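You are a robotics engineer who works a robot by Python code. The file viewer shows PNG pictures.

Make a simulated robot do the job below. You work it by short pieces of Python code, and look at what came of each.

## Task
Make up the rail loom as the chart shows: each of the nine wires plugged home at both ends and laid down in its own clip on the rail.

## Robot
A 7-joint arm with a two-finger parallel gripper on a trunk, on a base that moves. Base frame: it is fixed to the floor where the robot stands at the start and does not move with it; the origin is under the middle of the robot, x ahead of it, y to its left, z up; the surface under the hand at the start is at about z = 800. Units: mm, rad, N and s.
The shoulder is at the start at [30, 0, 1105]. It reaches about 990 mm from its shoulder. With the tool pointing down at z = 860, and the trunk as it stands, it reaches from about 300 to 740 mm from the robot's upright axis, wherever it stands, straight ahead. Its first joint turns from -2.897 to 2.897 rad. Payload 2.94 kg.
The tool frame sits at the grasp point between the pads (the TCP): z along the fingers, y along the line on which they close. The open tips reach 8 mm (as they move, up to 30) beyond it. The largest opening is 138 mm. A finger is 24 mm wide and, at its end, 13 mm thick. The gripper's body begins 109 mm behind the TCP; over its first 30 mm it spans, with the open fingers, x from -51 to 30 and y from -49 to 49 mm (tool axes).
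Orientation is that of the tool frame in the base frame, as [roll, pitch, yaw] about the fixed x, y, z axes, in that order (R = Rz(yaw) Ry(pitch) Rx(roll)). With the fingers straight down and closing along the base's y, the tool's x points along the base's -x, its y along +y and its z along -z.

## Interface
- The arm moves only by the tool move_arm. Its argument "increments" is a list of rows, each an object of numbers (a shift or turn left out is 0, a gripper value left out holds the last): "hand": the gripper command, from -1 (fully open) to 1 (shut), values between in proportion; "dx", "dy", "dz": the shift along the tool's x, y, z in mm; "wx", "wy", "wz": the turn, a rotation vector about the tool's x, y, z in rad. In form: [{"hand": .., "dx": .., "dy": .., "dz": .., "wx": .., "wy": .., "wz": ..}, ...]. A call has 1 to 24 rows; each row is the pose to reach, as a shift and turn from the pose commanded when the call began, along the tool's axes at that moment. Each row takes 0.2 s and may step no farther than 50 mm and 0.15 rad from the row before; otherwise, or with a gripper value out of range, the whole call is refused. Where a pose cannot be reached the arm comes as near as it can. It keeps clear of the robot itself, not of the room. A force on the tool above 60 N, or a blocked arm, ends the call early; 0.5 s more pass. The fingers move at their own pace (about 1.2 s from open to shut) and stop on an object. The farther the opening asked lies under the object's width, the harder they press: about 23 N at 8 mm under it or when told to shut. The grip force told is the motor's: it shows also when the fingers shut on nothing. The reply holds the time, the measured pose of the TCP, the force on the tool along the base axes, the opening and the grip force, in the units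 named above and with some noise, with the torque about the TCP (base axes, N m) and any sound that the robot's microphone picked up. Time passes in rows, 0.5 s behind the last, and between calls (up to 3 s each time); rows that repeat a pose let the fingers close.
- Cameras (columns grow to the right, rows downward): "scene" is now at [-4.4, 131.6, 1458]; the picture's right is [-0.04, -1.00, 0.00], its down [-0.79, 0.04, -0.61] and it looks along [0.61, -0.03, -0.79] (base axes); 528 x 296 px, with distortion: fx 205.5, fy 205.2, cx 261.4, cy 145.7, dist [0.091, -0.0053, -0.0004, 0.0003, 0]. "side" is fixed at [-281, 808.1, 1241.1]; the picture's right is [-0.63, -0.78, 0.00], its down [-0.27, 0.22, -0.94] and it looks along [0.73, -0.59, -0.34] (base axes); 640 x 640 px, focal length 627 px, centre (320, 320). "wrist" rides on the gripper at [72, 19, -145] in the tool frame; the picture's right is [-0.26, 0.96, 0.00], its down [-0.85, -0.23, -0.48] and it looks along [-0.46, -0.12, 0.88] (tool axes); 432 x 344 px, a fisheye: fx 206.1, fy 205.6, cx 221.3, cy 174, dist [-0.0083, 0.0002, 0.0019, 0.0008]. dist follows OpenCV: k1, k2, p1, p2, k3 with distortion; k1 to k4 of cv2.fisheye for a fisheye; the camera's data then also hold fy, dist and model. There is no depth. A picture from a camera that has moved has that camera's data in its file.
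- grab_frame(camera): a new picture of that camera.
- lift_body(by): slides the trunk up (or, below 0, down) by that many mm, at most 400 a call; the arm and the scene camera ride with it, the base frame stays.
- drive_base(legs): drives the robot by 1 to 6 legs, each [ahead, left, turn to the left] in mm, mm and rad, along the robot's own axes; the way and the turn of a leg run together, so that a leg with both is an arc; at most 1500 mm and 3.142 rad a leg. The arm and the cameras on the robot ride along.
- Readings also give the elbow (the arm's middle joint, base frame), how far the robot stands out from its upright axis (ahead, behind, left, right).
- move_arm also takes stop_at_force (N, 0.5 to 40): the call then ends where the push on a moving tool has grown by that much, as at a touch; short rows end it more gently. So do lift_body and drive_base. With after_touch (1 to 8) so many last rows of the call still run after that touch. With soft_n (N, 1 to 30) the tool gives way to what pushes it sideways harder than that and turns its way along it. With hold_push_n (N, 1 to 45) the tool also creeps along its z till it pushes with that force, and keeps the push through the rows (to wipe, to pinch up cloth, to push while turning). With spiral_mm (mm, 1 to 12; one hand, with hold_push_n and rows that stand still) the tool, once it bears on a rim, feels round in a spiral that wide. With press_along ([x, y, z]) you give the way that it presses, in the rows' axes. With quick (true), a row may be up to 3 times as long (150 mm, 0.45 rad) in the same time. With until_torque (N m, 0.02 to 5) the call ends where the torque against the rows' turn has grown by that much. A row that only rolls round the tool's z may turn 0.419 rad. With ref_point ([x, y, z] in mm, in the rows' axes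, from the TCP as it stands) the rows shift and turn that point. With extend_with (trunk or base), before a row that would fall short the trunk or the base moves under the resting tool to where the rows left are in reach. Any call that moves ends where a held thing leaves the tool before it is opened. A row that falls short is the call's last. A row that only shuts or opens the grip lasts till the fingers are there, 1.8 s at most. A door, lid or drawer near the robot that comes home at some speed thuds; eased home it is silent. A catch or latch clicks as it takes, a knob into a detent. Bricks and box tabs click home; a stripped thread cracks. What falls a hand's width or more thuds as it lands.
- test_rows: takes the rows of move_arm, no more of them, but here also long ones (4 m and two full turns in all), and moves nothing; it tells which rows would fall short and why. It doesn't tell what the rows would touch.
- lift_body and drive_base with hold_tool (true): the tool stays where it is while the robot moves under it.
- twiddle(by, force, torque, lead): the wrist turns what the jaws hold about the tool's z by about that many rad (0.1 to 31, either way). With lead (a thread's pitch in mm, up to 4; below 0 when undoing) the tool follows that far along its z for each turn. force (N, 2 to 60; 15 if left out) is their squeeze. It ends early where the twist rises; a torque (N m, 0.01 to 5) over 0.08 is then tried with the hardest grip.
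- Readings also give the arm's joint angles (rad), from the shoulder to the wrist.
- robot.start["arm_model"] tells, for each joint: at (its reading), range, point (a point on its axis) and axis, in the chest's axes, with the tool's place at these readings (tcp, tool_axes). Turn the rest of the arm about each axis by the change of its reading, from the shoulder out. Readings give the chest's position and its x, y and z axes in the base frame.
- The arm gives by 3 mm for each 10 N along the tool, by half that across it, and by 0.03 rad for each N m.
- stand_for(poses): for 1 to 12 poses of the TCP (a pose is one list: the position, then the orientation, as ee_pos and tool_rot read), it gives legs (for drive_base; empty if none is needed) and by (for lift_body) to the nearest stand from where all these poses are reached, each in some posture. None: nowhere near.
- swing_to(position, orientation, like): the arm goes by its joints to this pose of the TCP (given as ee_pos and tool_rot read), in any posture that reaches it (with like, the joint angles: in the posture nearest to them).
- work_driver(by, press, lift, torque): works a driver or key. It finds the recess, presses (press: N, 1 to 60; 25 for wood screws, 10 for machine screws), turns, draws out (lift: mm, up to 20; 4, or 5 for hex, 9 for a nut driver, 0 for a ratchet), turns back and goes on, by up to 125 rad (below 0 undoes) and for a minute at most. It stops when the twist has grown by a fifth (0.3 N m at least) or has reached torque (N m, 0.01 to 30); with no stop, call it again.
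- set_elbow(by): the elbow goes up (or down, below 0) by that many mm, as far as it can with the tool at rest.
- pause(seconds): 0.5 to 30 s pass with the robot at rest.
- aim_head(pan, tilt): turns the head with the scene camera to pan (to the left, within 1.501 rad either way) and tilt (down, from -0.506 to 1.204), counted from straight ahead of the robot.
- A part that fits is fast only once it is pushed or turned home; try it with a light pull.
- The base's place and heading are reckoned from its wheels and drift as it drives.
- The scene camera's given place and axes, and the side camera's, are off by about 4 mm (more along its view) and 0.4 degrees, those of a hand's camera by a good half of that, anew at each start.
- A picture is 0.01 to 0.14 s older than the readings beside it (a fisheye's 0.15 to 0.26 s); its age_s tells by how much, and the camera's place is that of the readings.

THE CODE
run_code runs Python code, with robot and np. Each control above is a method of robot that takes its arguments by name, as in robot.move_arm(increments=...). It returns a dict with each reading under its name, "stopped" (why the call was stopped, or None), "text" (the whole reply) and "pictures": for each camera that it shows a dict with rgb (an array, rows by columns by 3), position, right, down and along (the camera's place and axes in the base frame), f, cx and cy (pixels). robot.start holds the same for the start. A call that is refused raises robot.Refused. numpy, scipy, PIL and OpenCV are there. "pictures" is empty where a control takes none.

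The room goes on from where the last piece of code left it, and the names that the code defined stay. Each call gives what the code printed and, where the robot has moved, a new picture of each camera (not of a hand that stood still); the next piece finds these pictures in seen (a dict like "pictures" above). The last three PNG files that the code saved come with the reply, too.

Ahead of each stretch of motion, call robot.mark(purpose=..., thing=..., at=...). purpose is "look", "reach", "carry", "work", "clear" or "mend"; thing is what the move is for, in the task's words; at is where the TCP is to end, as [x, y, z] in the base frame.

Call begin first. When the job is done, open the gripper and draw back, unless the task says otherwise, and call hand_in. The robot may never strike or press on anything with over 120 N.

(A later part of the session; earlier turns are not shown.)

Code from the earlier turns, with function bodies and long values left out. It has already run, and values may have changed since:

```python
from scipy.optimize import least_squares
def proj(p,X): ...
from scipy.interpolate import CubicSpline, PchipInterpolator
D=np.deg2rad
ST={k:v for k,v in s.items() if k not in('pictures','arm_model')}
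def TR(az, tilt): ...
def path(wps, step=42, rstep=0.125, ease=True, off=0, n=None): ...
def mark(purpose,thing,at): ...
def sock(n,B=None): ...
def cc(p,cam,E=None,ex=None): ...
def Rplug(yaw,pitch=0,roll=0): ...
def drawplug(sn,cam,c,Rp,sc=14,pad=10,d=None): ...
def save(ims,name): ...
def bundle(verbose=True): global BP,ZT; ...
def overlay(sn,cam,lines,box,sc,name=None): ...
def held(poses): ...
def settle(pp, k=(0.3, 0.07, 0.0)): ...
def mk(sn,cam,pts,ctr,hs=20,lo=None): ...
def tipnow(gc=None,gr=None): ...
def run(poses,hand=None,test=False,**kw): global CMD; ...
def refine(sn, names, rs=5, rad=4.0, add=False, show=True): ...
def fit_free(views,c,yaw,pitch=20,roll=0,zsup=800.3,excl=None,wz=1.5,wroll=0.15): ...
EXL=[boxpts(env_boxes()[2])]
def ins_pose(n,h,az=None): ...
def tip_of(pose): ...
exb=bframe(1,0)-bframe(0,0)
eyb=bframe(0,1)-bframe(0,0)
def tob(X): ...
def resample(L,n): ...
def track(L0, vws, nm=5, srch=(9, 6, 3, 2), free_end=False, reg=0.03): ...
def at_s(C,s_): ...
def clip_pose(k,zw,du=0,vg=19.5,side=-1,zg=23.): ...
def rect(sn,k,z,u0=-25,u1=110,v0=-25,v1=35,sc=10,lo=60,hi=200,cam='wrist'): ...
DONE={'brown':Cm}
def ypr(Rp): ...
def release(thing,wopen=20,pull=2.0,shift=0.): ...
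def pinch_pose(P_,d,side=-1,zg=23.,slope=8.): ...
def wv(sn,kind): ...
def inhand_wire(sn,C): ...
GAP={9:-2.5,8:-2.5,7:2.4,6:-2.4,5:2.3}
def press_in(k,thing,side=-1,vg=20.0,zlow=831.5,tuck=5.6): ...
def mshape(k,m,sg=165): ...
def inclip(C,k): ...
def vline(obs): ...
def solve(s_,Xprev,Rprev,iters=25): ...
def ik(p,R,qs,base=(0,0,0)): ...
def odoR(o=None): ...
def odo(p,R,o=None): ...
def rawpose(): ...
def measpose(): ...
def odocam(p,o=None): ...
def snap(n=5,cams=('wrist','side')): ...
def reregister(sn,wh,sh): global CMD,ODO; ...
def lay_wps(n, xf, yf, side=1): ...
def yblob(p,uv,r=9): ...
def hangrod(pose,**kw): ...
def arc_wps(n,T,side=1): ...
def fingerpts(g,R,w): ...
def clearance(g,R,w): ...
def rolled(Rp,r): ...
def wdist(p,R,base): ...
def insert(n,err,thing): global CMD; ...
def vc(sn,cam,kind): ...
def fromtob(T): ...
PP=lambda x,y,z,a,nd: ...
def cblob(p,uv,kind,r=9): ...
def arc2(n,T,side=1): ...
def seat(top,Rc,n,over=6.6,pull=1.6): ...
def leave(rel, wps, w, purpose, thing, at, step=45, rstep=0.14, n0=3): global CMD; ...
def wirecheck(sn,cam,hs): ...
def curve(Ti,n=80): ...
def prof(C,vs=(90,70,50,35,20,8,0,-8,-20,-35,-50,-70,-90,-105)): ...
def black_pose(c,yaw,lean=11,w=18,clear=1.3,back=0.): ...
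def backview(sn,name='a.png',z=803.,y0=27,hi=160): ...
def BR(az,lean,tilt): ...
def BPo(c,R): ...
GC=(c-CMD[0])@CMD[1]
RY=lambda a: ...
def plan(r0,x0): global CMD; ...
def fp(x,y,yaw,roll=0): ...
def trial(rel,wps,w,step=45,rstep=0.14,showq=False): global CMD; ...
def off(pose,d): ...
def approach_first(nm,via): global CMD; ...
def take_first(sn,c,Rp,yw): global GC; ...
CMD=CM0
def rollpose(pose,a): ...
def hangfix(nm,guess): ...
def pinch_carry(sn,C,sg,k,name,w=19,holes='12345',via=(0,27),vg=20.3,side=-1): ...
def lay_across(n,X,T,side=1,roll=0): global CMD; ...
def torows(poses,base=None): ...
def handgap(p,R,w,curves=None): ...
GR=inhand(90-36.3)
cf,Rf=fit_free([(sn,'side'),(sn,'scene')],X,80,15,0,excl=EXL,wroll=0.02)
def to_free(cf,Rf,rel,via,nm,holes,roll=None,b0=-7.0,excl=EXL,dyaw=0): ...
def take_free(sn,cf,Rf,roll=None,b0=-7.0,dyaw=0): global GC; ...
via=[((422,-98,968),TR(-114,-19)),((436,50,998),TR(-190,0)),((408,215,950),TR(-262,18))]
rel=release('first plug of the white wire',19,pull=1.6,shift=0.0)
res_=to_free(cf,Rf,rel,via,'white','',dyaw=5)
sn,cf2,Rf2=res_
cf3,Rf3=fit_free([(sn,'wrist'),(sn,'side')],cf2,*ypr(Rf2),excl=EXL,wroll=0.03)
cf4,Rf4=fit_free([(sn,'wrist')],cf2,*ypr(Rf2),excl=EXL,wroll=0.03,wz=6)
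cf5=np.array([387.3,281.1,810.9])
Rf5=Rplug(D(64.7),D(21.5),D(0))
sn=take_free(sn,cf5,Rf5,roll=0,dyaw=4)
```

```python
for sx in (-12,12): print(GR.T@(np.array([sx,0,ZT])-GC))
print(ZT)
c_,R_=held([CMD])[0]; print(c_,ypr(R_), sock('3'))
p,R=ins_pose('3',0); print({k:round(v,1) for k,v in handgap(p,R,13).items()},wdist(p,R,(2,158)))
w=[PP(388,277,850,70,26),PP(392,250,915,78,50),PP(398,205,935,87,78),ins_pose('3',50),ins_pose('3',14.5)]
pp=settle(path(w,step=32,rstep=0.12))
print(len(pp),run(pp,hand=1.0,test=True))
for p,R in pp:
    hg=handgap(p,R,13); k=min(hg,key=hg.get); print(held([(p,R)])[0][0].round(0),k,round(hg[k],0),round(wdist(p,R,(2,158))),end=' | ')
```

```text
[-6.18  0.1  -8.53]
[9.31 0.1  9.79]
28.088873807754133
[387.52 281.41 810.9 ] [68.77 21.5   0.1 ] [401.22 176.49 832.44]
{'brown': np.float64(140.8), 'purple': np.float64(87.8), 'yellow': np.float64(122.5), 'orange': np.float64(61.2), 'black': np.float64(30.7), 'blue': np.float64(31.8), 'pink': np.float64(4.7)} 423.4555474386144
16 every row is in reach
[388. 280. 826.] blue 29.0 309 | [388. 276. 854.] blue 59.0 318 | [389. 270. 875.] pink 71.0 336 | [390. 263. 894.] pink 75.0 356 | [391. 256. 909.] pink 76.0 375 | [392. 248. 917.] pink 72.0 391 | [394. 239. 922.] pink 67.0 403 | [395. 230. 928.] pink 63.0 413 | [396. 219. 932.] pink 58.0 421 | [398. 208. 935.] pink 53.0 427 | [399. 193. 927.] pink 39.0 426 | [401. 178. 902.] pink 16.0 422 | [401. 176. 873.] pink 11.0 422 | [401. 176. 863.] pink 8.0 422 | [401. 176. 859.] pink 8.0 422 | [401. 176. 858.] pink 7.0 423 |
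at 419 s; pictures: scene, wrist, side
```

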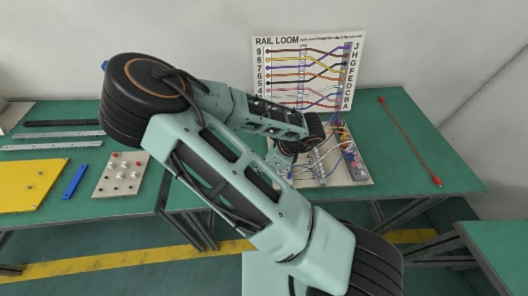

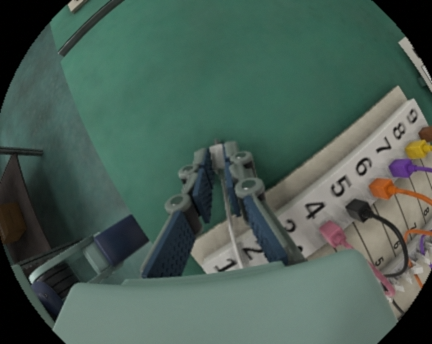

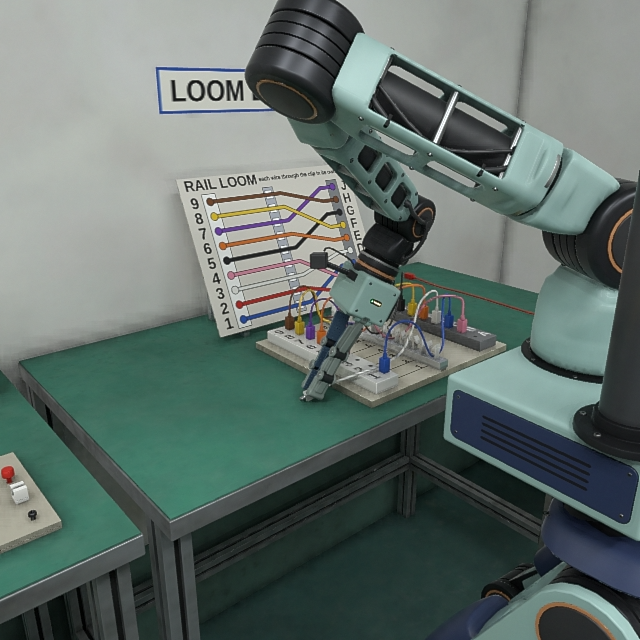

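```python
w=[PP(388,279,852,70,26),PP(392,262,932,78,48),PP(398,212,955,87,76),ins_pose('3',50),ins_pose('3',14.5)]
pp=settle(path(w,step=32,rstep=0.12))
t_=run(pp,hand=1.0,test=True); print(len(pp),t_)
mark('carry','free plug of the white wire to socket 3',ins_pose('3',14.5)[0])
run(pp,hand=1.0)
sn=snap(12,cams=('wrist','side','scene'))
refine(sn,['2','3'],rs=4,rad=3.5)
tp_=tip_of(sn['pose']); err=tp_-sock('3'); print(err, tipnow()-sock('3'))
ch,Rh=held([sn['pose']])[0]
save([mk(sn,'wrist',[tp_,sock('3')],tp_,16),mk(sn,'side',[tp_,sock('3'),sock('2')],tp_,16),drawplug(sn,'side',ch,Rh,pad=12)],'a.png')
```

```text
16 every row is in reach
t 422.6 pos [399.8, 197.9, 879.6] rot [3.132, 0.7, 1.579] F [0.1, 0.4, -0.4] T [0.01, 0.0, 0.01] w 13.3 ff 22.5 q [-1.546, 1.55, -1.511, 2.073, 0.944, 1.175, 1.18] stop None {"joints allow a turn about the tool's z of": [1.92, -5.585], 'stops so far': 1}
holes [('2', [-0.3, -1.0]), ('3', [-0.1, -0.9])]
pose corr [-0.06 -0.62  0.71 -0.34  0.45  0.34]
[ 0.1  -0.15  6.55] [0.17 0.48 5.84]
at 423 s; pictures: scene, wrist, side, a.png
```

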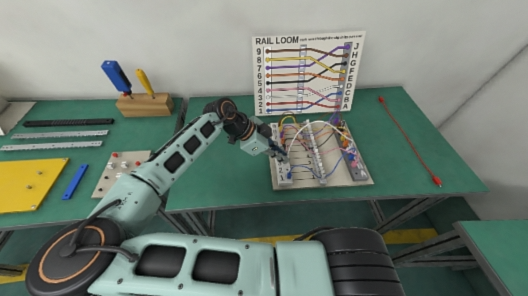

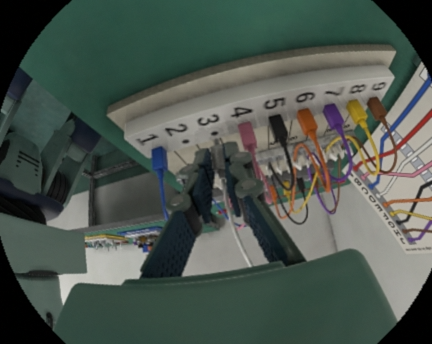

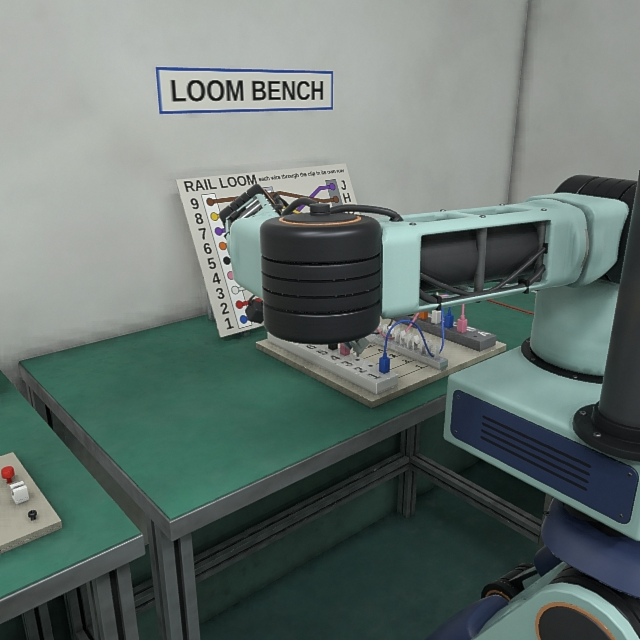

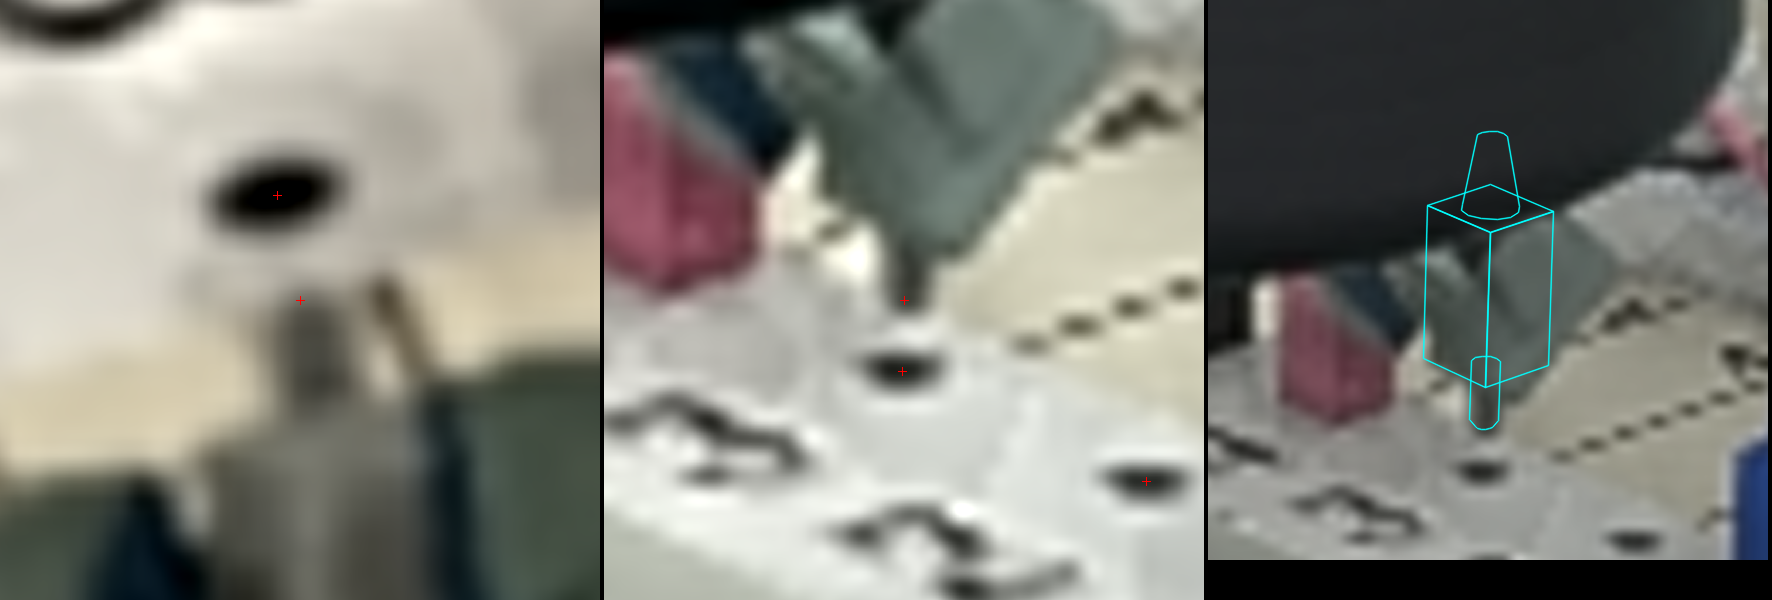

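```python
top,Rc,ok=insert('3',np.array([0.35,-0.5,6.2]),'free plug of the white wire into socket 3'); print(ok)
if ok: print(seat(top,Rc,'3'))
```

```text
t 424.1 pos [398.7, 198.1, 871.1] rot [3.13, 0.7, 1.579] F [-0.3, -0.6, 0.7] T [0.02, 0.0, 0.03] w 13.3 ff 23.1 q [-1.548, 1.562, -1.499, 2.073, 0.96, 1.171, 1.183] stop stopped in row 5: the force on the tool changed by as much as was asked; the commanded pose now lies on the row's line, as far along as the tool got {"joints allow a turn about the tool's z of": [1.92, -5.76], 'stops so far': 1, 'stopped in row 5': "the force on the tool changed by as much as was asked; the commanded pose now lies on the row's line, as far along as the tool got"}
depth (read) 2.3
False
at 424 s; pictures: scene, wrist, side
```

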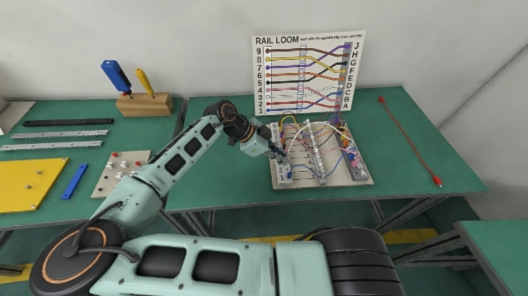

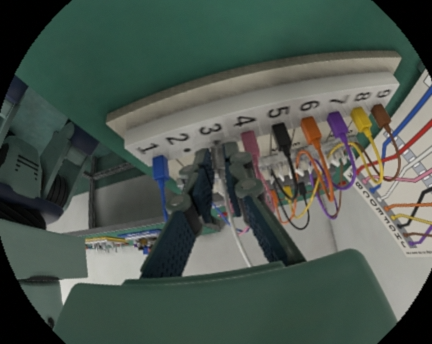

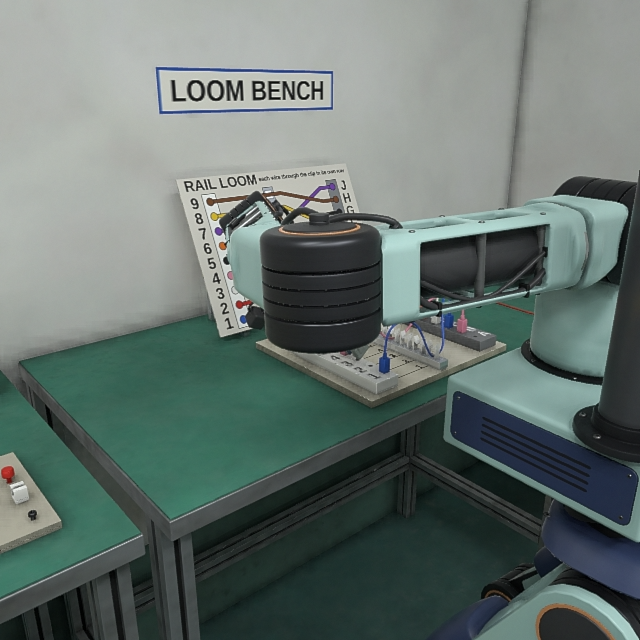

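```python
sn=snap(12,cams=('wrist','side'))
refine(sn,['2'],rs=4,rad=3.5)
tp_=tip_of(sn['pose']); print(tp_-sock('3'), tipnow()-sock('3'))
ch,Rh=held([sn['pose']])[0]
save([mk(sn,'wrist',[tp_,sock('3')],tp_,16),mk(sn,'side',[tp_,sock('3'),sock('2')],tp_,16),drawplug(sn,'wrist',ch,Rh,pad=12)],'a.png')
```

```text
holes [('2', [-0.9, 0.5])]
pose corr [ 0.92 -0.06 -0.33  0.03 -0.35  0.16]
[ 0.09  0.62 -2.99] [-0.84  0.68 -2.66]
at 424 s; pictures: a.png
```

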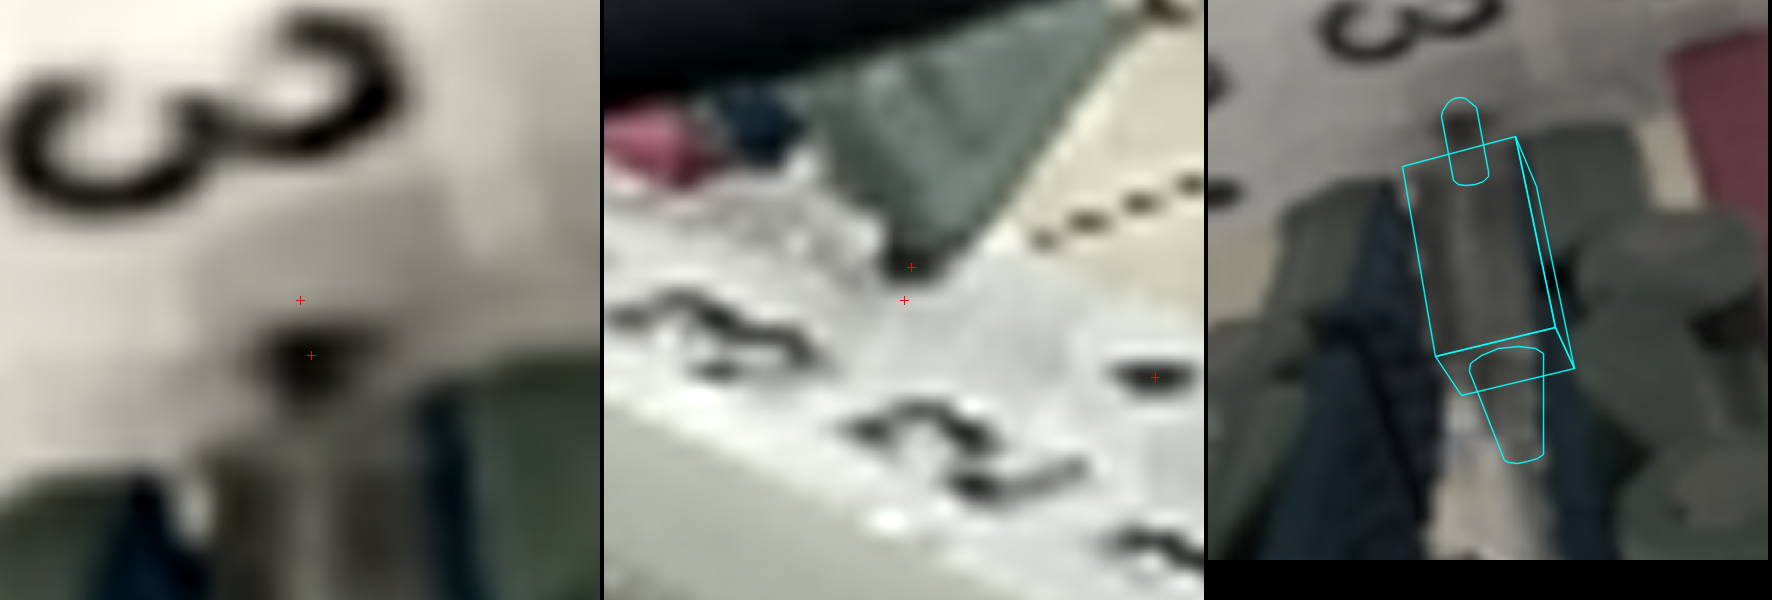

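```python
print(seat(top,Rc,'3'))
```

```text
t 425.2 pos [398.7, 198.7, 864.3] rot [3.134, 0.712, 1.584] F [-0.1, 0.4, 20.2] T [-0.29, 0.11, 0.0] w 13.3 ff 23.0 q [-1.548, 1.576, -1.48, 2.059, 0.96, 1.166, 1.203] stop None {"joints allow a turn about the tool's z of": [1.92, -5.76], 'heard': 'snap', 'stops so far': 1}
t 426.1 pos [398.7, 198.4, 864.7] rot [3.141, 0.696, 1.588] F [0.4, -0.5, -5.2] T [0.04, 0.04, 0.0] w 13.3 ff 22.7 q [-1.541, 1.56, -1.484, 2.068, 0.963, 1.162, 1.187] stop None {'mean force': [1.06, -0.75, -4.76], "joints allow a turn about the tool's z of": [1.92, -5.76], 'stops so far': 1}
zs -8.7
True
at 426 s; pictures: scene, wrist, side
```

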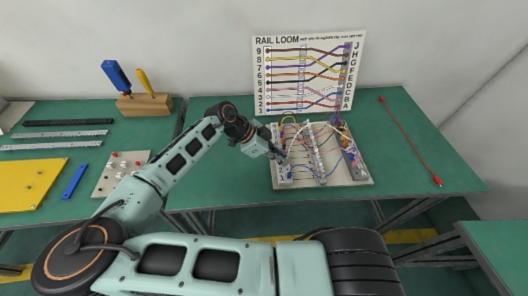

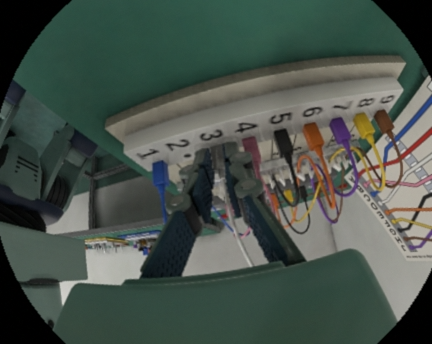

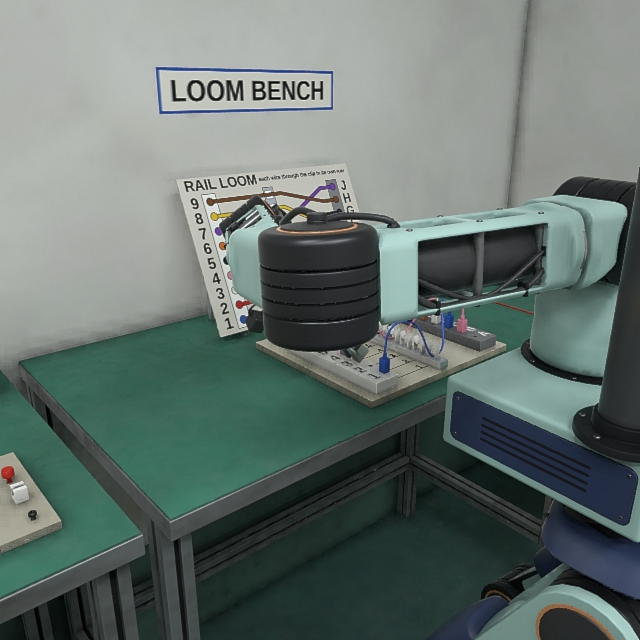

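```python
sn=snap(10,cams=('wrist','side','scene'))
init=curve([(60,115,856),(60,112,890),(62,92,945),(67,50,980),(75,0,990),(83,-50,980),(88,-92,945),(90,-112,890),(90,-115,856)])
save([overlay(sn,'scene',[init],(250,100,380,200),7),overlay(sn,'wrist',[init],(150,120,330,300),4)],'a.png')
```

```text
at 426 s; pictures: a.png
```

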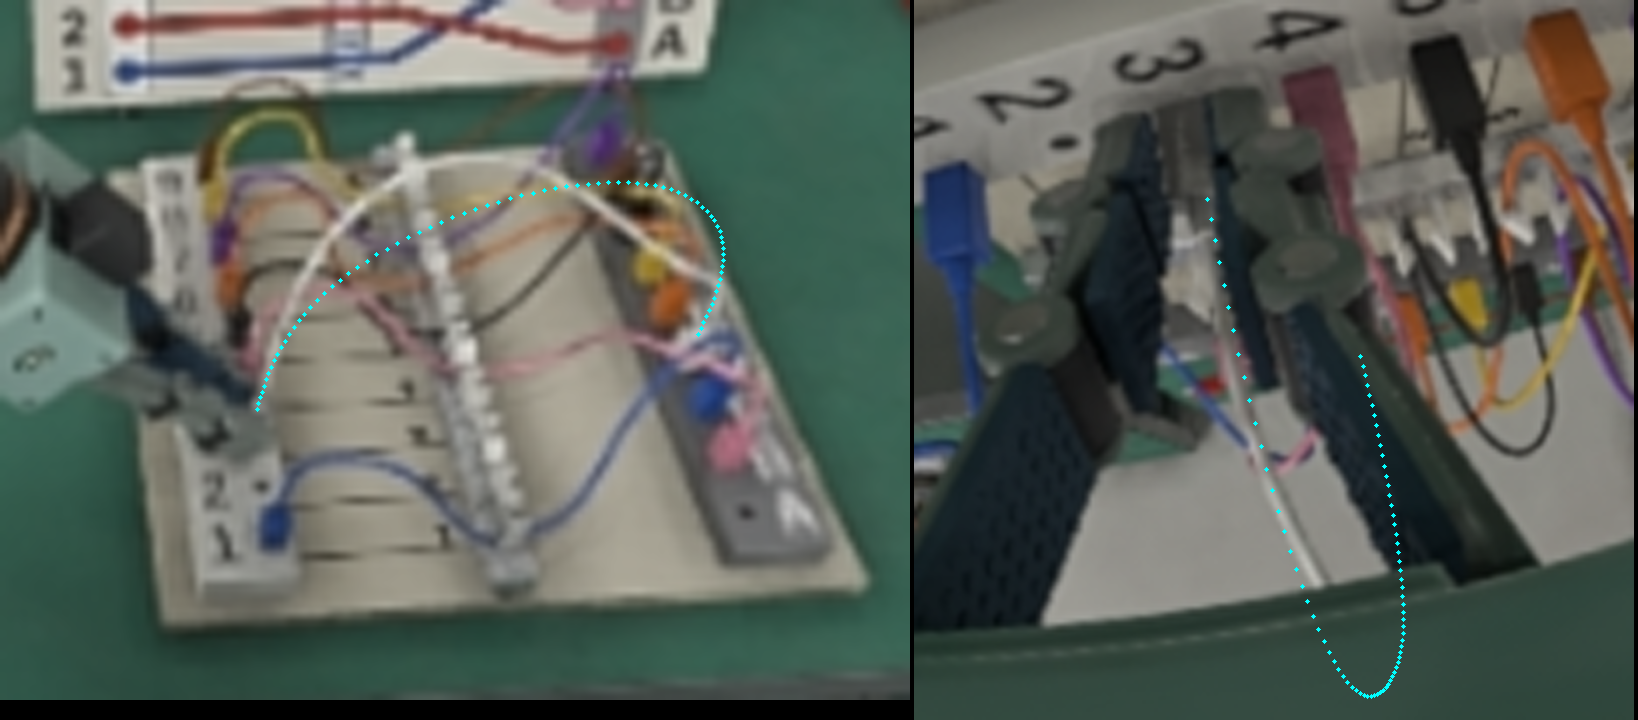

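```python
def fitrod(init,obs,Ln=392,N=30,wb=1.2):
    P0=resample(init,N)[0]; a,b=P0[0].copy(),P0[-1].copy(); ds=Ln/(N-1)
    def full(x): return np.vstack([a,x.reshape(-1,3),b])
    def f(x):
        P=full(x); d=np.diff(P,axis=0); l=np.linalg.norm(d,axis=1); t=d/l[:,None]
        r=[(l-ds)*3,np.diff(t,axis=0).ravel()*wb*8,(t[0]-[0,0,1])*25,(t[-1]-[0,0,-1])*25]
        Pf=CubicSpline(np.arange(N),P)(np.linspace(0,N-1,300))
        for pc,uv in obs:
            u=proj(pc,Pf); dd=np.linalg.norm(u[None]-uv[:,None],axis=2); j=dd.argmin(1).clip(0,298); tg=u[j+1]-u[j]; tg/=np.linalg.norm(tg,axis=1)[:,None]+1e-9
            r.append(((uv-u[j])*(tg[:,::-1]*[1,-1])).sum(1)*1.5)
        return np.concatenate(r)
    r=least_squares(f,P0[1:-1].ravel(),max_nfev=60); P=full(r.x); print('cost',r.cost)
    return CubicSpline(np.arange(N),P)(np.linspace(0,N-1,60))
uv=(np.array([(265,370),(290,305),(335,230),(400,175),(460,157),(530,165),(600,210),(660,255),(712,278),(722,295)])+.5)/7-.5+[250,100]
uw=(np.array([(1237,380),(1255,450),(1285,520),(1320,580)])-[914,0]+.5)/4-.5+[150,120]
init=curve([(60,115,856),(60,112,890),(68,92,945),(85,55,980),(98,5,985),(98,-45,965),(92,-88,930),(90,-112,890),(90,-115,856)])
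Cb=fitrod(init,[(cc(sn['scene'],'scene'),uv),(cc(sn['wrist'],'wrist'),uw)])
print(np.array([tob(x) for x in Cb[::4]]).round(0))
save([overlay(sn,'scene',[Cb],(250,100,380,200),7),overlay(sn,'wrist',[Cb],(150,120,330,300),4)],'a.png')
```

```text
cost 30.492660484391266
[[  60.  115.  856.]
 [  59.  115.  883.]
 [  59.  112.  909.]
 [  64.  106.  935.]
 [  75.   94.  956.]
 [  87.   77.  972.]
 [  97.   54.  981.]
 [ 103.   28.  982.]
 [ 104.    2.  976.]
 [ 100.  -21.  964.]
 [  94.  -43.  950.]
 [  89.  -64.  935.]
 [  87.  -86.  919.]
 [  88. -105.  901.]
 [  89. -114.  876.]]
at 426 s; pictures: a.png
```

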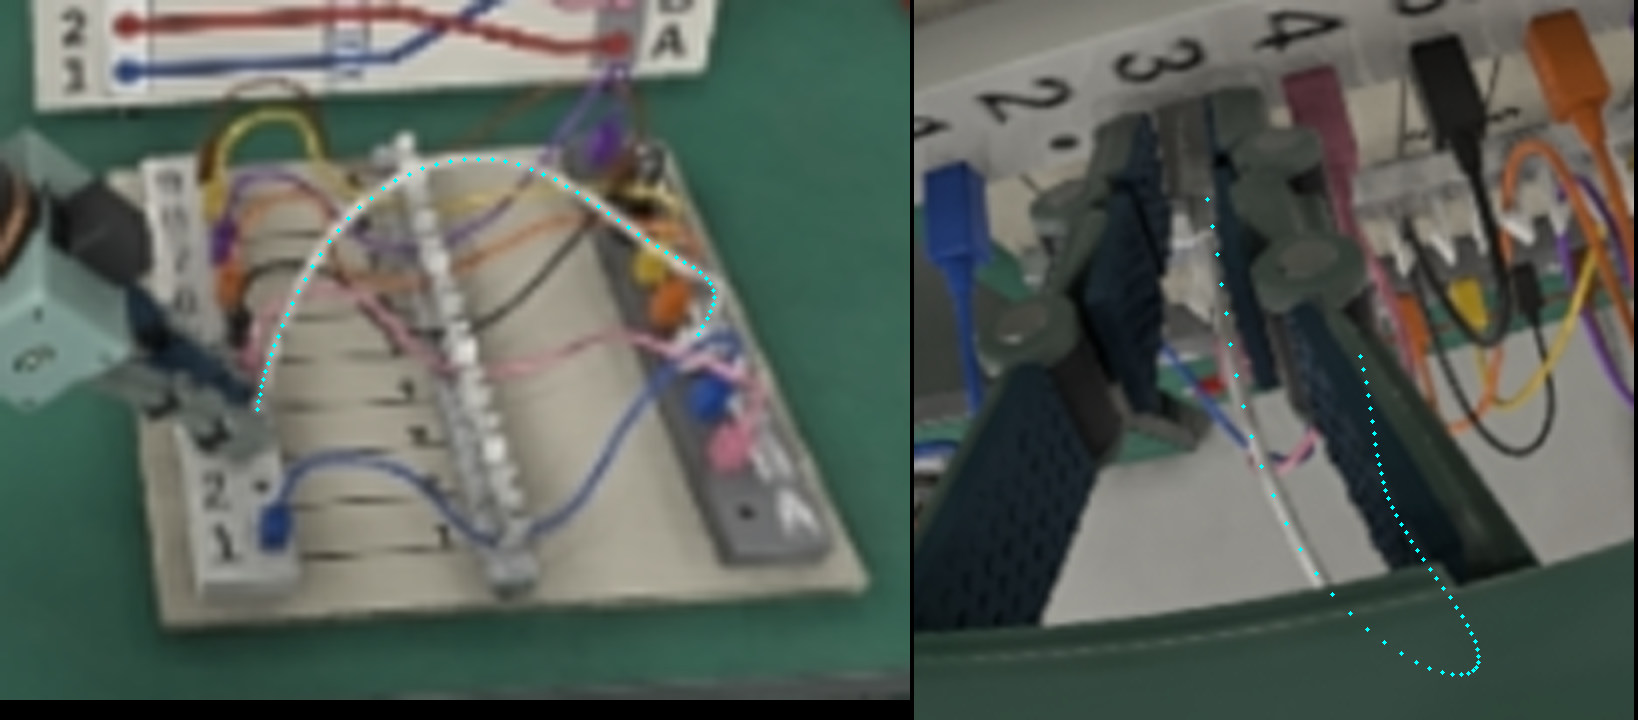

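```python
SG=200
P,d=at_s(Cb,SG); gp,Rp_=pinch_pose(P,d,side=1); print(tob(P),d,gp,ypr(Rp_) if False else '')
hv=(gp-Rp_[:,2]*38,Rp_)
rel=release('free plug of the white wire',19,pull=1.6,shift=-0.8)
via=[((408,228,990),RY(3)@TR(89,-26)),((425,155,1055),RY(5)@TR(89,0))]
rows=trial(rel,via+[hv],19,showq=True)
cur=dict(DONE,white=Cb[6:])
for p,R,h in rows:
    hg=handgap(p,R,19,cur); k=min(hg,key=hg.get); print(p.round(0),k,round(hg[k],0),round(wdist(p,R,(2,158))),end=' | ')
print(ST.keys())
```

```text
[103.97  15.29 979.76] [ 0.03 -0.97 -0.23] [ 447.86   69.63 1001.18] 
[-1.54  1.57 -1.48  2.07  0.97  1.16  1.18] 0.0 | [-1.57  1.45 -1.52  2.03  0.82  1.19  1.26] 0.0 | [-1.41  0.91 -1.62  1.94  0.63  1.32  1.16] 0.0 | [-0.84  0.76 -1.58  1.86  0.86  1.56  0.62] 0.0 | [-0.51  0.9  -1.52  1.77  1.05  1.76  0.35] 0.0 | [-0.51  0.9  -1.52  1.77  1.05  1.76  0.35] 0.0 | 
18 every row is in reach
[400. 196. 863.] pink 3.0 423 | [400. 196. 863.] pink 3.0 423 | [399. 200. 870.] pink 7.0 424 | [399. 209. 883.] pink 11.0 428 | [399. 220. 904.] white 16.0 434 | [401. 224. 925.] white 21.0 436 | [405. 228. 964.] white 35.0 444 | [409. 227. 996.] white 49.0 454 | [ 413.  215. 1021.] white 55.0 457 | [ 418.  192. 1042.] white 55.0 462 | [ 423.  165. 1054.] white 51.0 468 | [ 429.  139. 1055.] white 44.0 472 | [ 436.  108. 1052.] white 38.0 479 | [ 444.   74. 1044.] white 32.0 492 | [ 447.   60. 1038.] white 31.0 498 | [ 448.   56. 1037.] white 30.0 501 | [ 448.   56. 1037.] white 30.0 501 | [ 448.   56. 1037.] white 30.0 501 | dict_keys(['stopped', 'text', 'clock', 'ee_pos', 'tool_rot', 'ft_force', 'wrist_torque', 'width', 'finger_force', 'joint angles', 'elbow', 'trunk travel left (down, up)', 'robot x, y, heading', 'stands out', 'chest position', 'chest axes', 'head pan, tilt', "joints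 allow a turn about the tool's z of", 'mean force', 'stopped in row 7', 'stopped in row 8', 'heard', 'stopped in row 6', 'stops so far', 'stopped in row 23', 'stopped in row 5'])
at 426 s; pictures: scene, wrist, side
```

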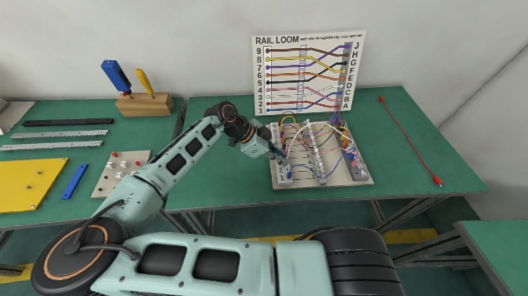

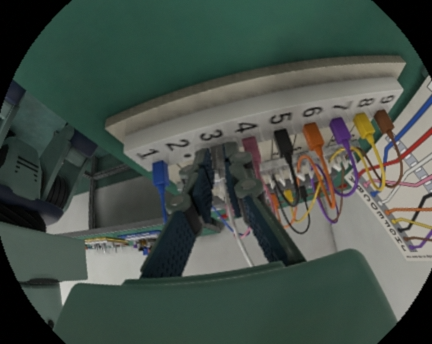

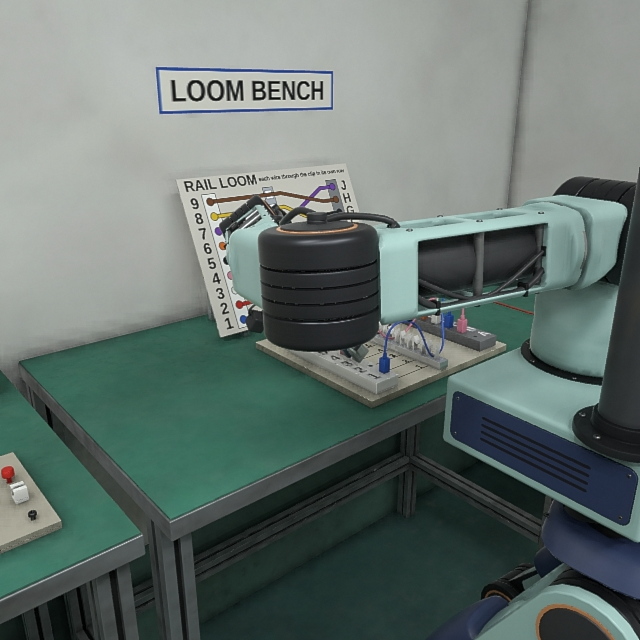

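```python
rel=release('free plug of the white wire',19,pull=1.6,shift=-0.8)
leave(rel,via+[hv],19,'reach','middle of the white wire',gp)
sn=snap(10,cams=('wrist','side','scene'))
save([overlay(sn,'side',[Cb],(320,200,480,380),4),overlay(sn,'wrist',[Cb],(120,0,320,280),2.6)],'a.png')
```

```text
18 every row is in reach
t 428.3 pos [406.9, 229.3, 997.3] rot [-3.089, 0.426, 1.575] F [0.1, -0.2, 0.1] T [0.02, -0.02, 0.0] w 19.3 ff 0.0 q [-1.459, 1.236, -1.733, 1.962, 0.805, 1.417, 1.072] stop None {"joints allow a turn about the tool's z of": [2.269, -5.061], 'stops so far': 1}
t 430.4 pos [446.0, 57.7, 1038.0] rot [3.139, -0.378, 1.605] F [-1.2, -0.6, -0.5] T [0.02, -0.03, 0.01] w 19.3 ff 0.1 q [-0.496, 0.735, -1.375, 1.784, 0.923, 1.621, 0.44] stop None {'mean force': [0.13, 0.27, 0.08], "joints allow a turn about the tool's z of": [2.793, -3.84], 'stops so far': 1}
at 430 s; pictures: scene, wrist, side, a.png
```

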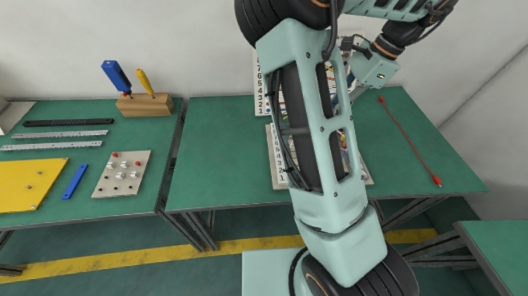

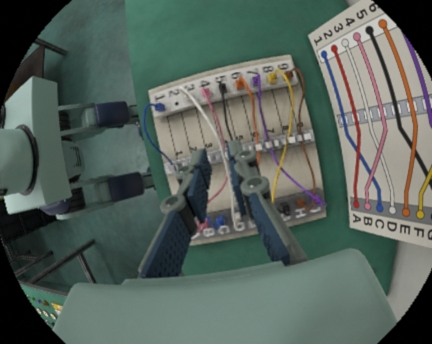

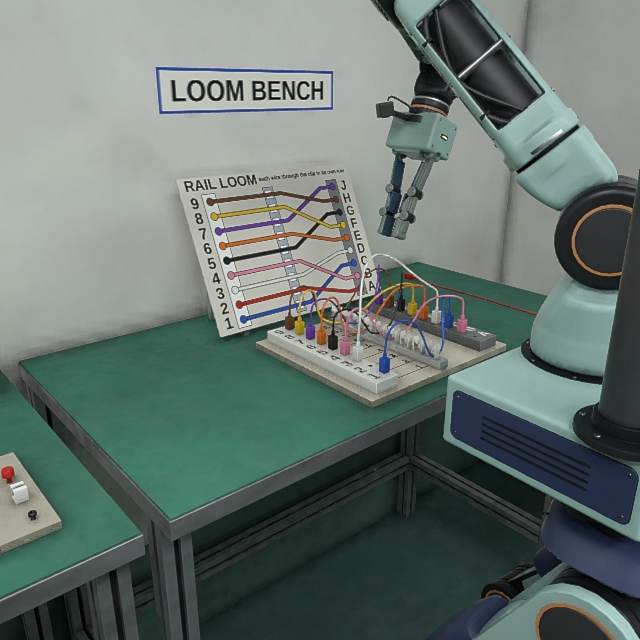

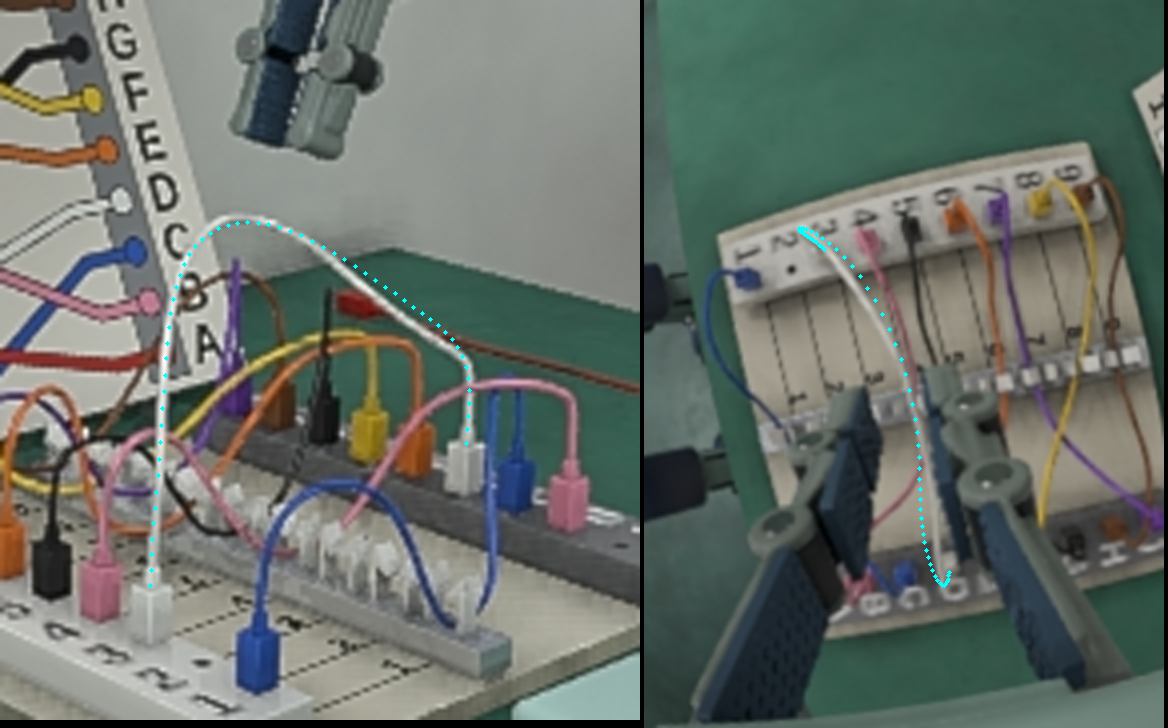

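```python
refine(sn,['2'],rs=4,rad=3)
Cb2=track(Cb,[vc(sn,'side','white'),wv(sn,'white')],nm=6,srch=(6,4,3,2))
print(np.array([tob(x) for x in Cb2[::4]]).round(0))
P,d=at_s(Cb2,SG); print(tob(P),d)
save([overlay(sn,'side',[Cb2,P[None]],(320,230,480,380),5),overlay(sn,'wrist',[Cb2],(150,70,290,240),5)],'a.png')
```

```text
holes [('2', [-0.6, -0.1])]
pose corr [ 0.58 -0.22 -0.22 -0.56 -1.05 -0.41]
length 396 top 987, med res 0.08
[[  60.  115.  856.]
 [  61.  112.  883.]
 [  64.  109.  909.]
 [  67.  104.  935.]
 [  73.   95.  960.]
 [  83.   79.  978.]
 [  94.   56.  986.]
 [ 101.   30.  985.]
 [ 104.    5.  977.]
 [ 103.  -18.  964.]
 [ 100.  -40.  948.]
 [  97.  -61.  931.]
 [  93.  -83.  917.]
 [  91. -104.  900.]
 [  90. -115.  876.]]
[103.13  18.25 982.59] [ 0.13 -0.95 -0.29]
at 430 s; pictures: a.png
```

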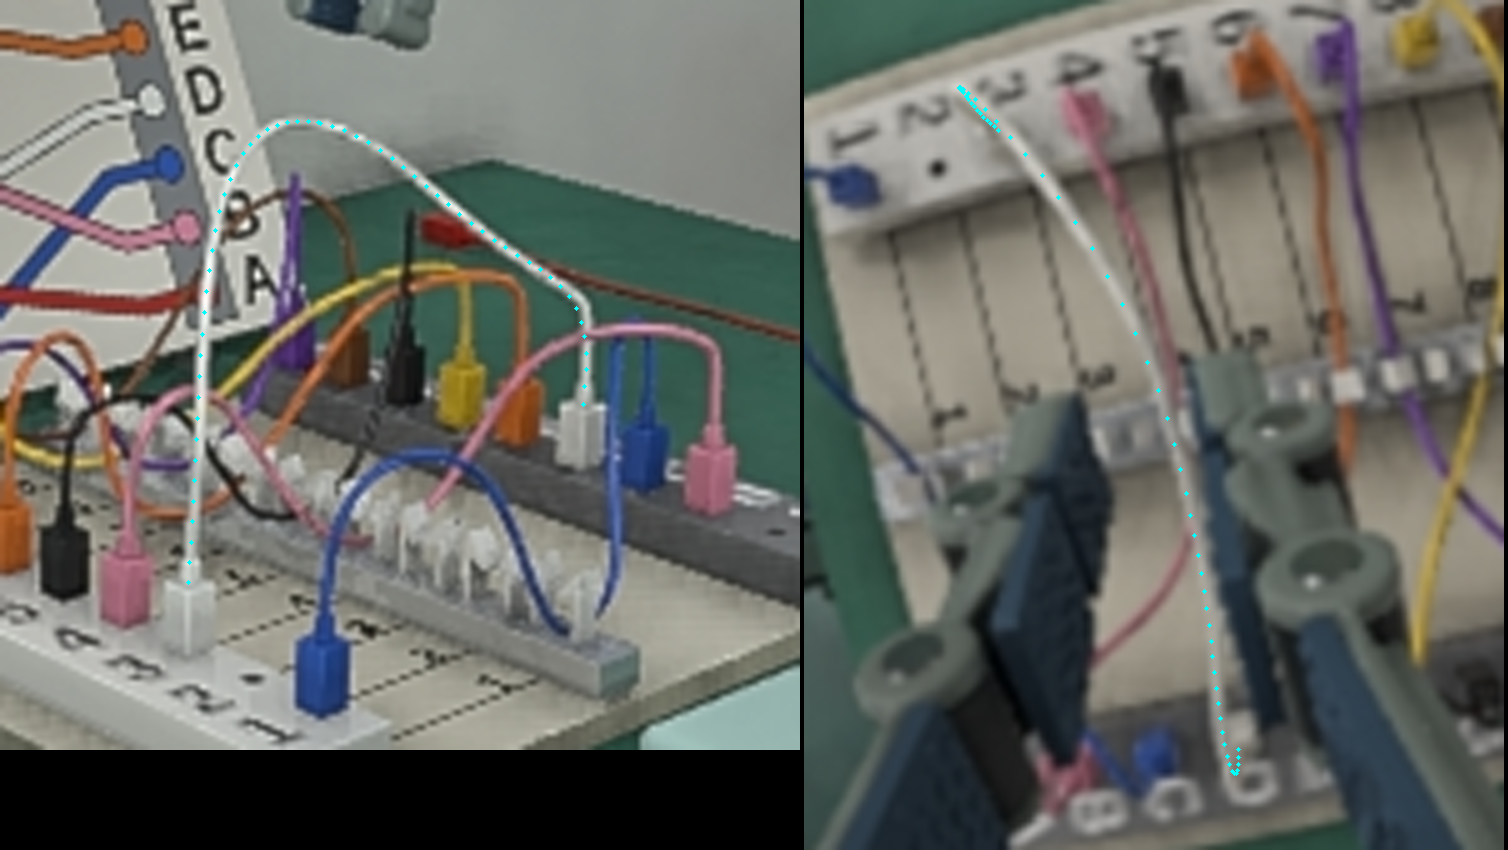

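```python
SG=199
for z in (925,858,831.5):
    p,R=clip_pose(3,z,du=GAP[3],vg=20,side=1); print(z,{k:round(v,1) for k,v in handgap(p,R,3).items() if k in('blue','pink')})
sn=pinch_carry(sn,Cb2,SG,3,'white',19,'2',via=(0,25),side=1)
```

```text
925 {'blue': np.float64(43.5), 'pink': np.float64(42.7)}
858 {'blue': np.float64(24.7), 'pink': np.float64(11.5)}
831.5 {'blue': np.float64(20.9), 'pink': np.float64(3.5)}
t 432.1 pos [447.0, 75.5, 1004.2] rot [3.136, -0.422, 1.708] F [0.7, -0.6, 0.2] T [0.0, 0.0, -0.01] w 2.6 ff 22.6 q [-0.469, 0.777, -1.295, 1.805, 0.953, 1.609, 0.335] stop None {"joints allow a turn about the tool's z of": [2.793, -3.665], 'stops so far': 1}
t 434.3 pos [403.6, 45.2, 881.1] rot [3.139, -0.004, 1.595] F [-0.1, 0.2, -0.6] T [0.02, -0.02, 0.02] w 2.6 ff 23.1 q [-0.726, 0.929, -1.339, 2.168, 1.108, 1.063, 0.304] stop None {"joints allow a turn about the tool's z of": [2.793, -5.236], 'stops so far': 1}
holes [('2', [-4.1, -0.0])]
pose corr [ 2.85 -1.14 -1.19 -1.65 -1.38 -2.64]
pose-cmd [ 1.02  0.31 -1.09]
at 434 s; pictures: scene, wrist, side, a.png
```

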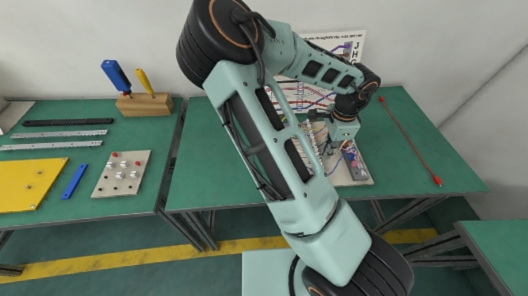

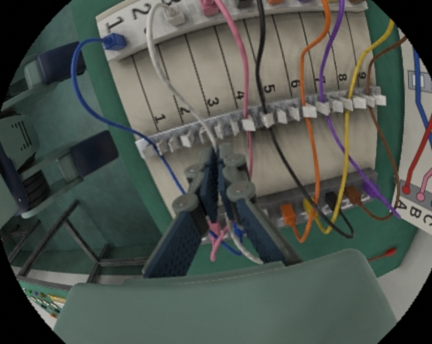

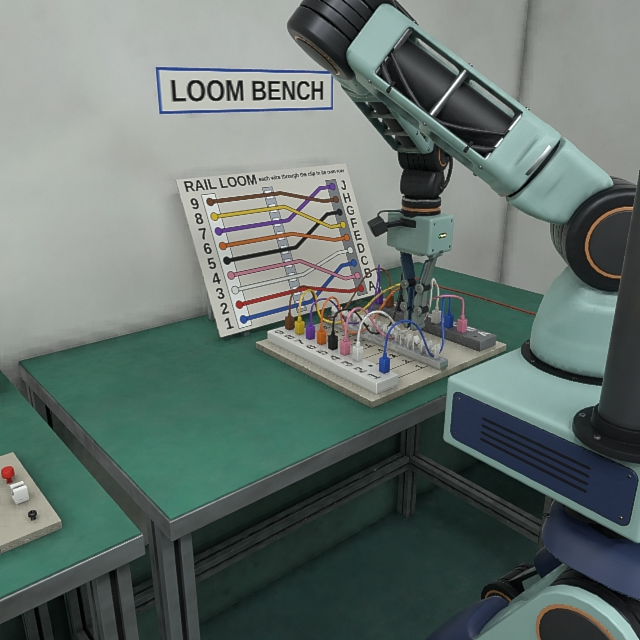

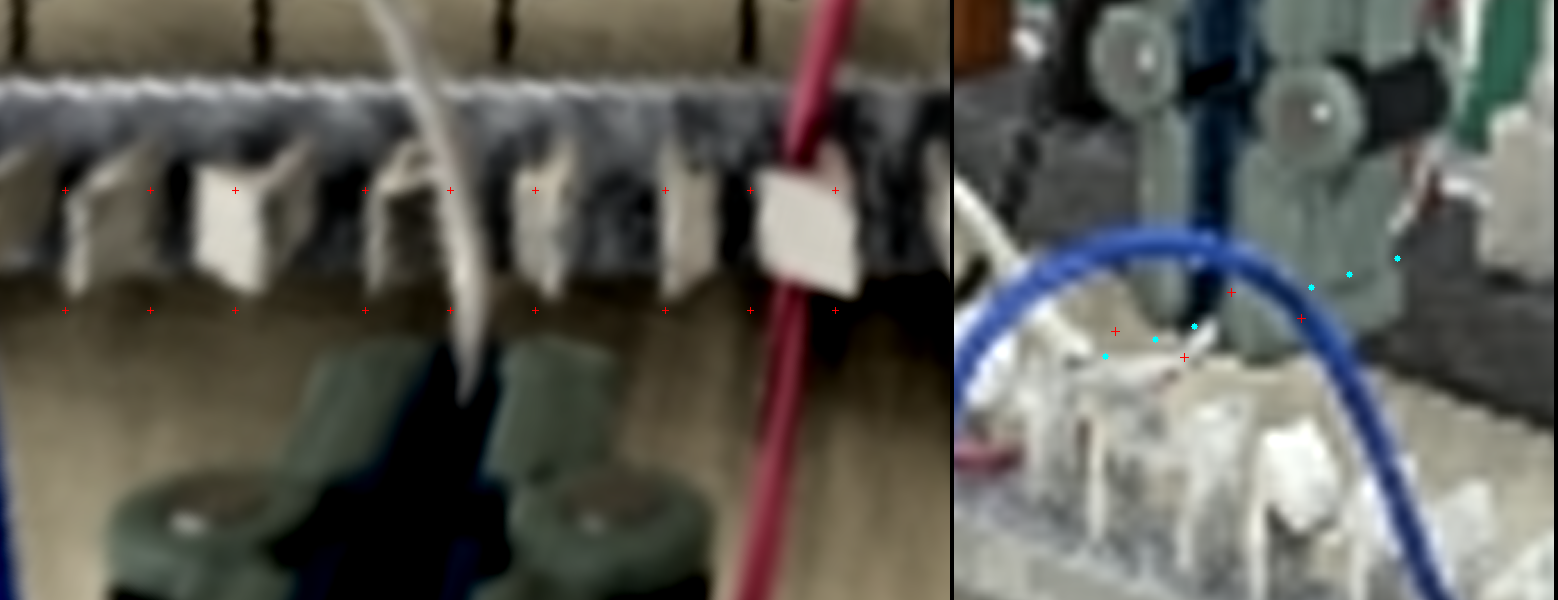

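```python
sn=snap(10,cams=('wrist','side','scene'))
print(tob(sn['pose'][0])-tob(CMD[0]))
save([rect(sn,3,843,u0=-75,u1=80,v0=-25,v1=25,sc=10)],'a.png')
save([mk(sn,'wrist',[sock('2'),sock('1'),sock('3')],sock('2'),50)],'b.png')
```

```text
[-1.81  1.51  0.1 ]
at 434 s; pictures: a.png, b.png
```

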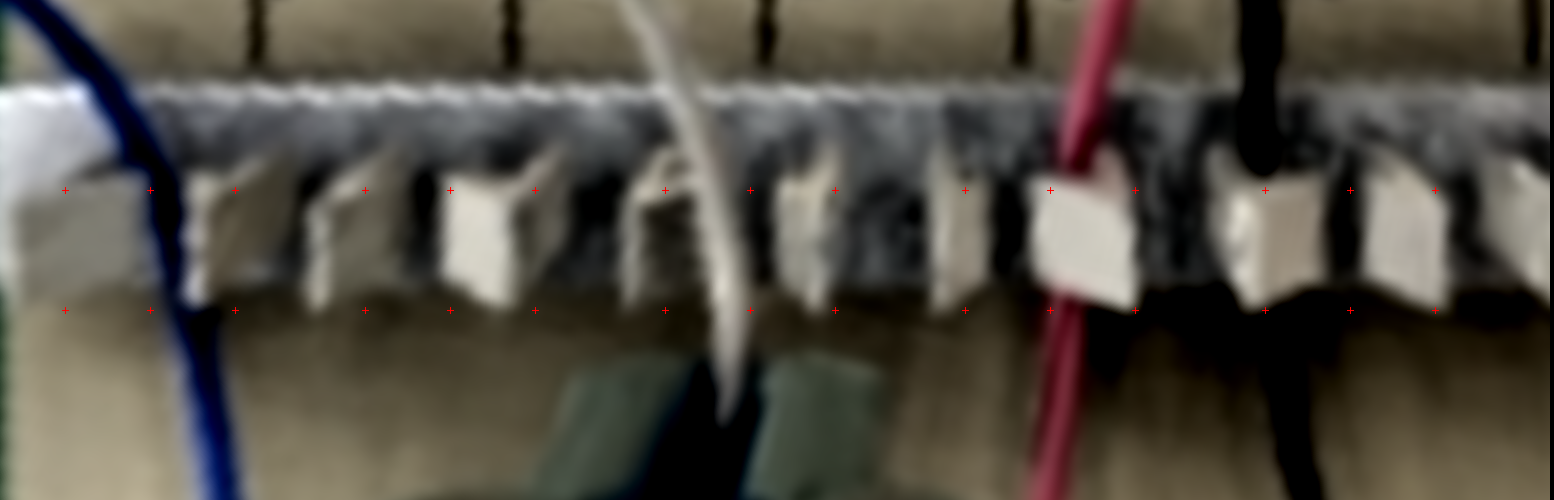

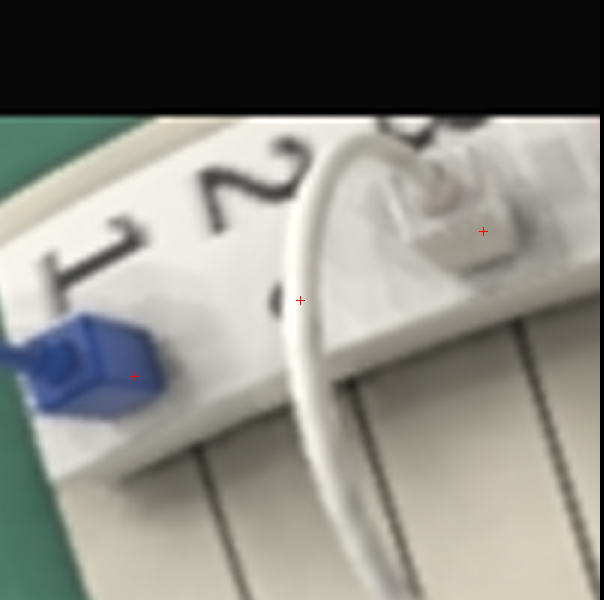

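```python
CMD=(CMD[0]-exb*0.7+eyb*0.4,CMD[1])
sn,tk=press_in(3,'white wire into clip 3',side=1,vg=20,zlow=831.5,tuck=5.2)
save([rect(sn,3,838,u0=-45,u1=50,v0=-30,v1=30,sc=10),wirecheck(sn,'side',24)],'a.png')
```

```text
t 436.9 pos [397.2, 43.8, 854.9] rot [3.14, -0.004, 1.595] F [-0.6, -0.5, 0.4] T [-0.03, 0.01, 0.01] w 2.6 ff 23.0 q [-0.693, 0.965, -1.278, 2.196, 1.185, 1.021, 0.246] stop None {'mean force': [-0.43, -0.23, 0.03], "joints allow a turn about the tool's z of": [2.793, -5.236], 'stops so far': 1}
at 437 s; pictures: scene, wrist, side, a.png
```

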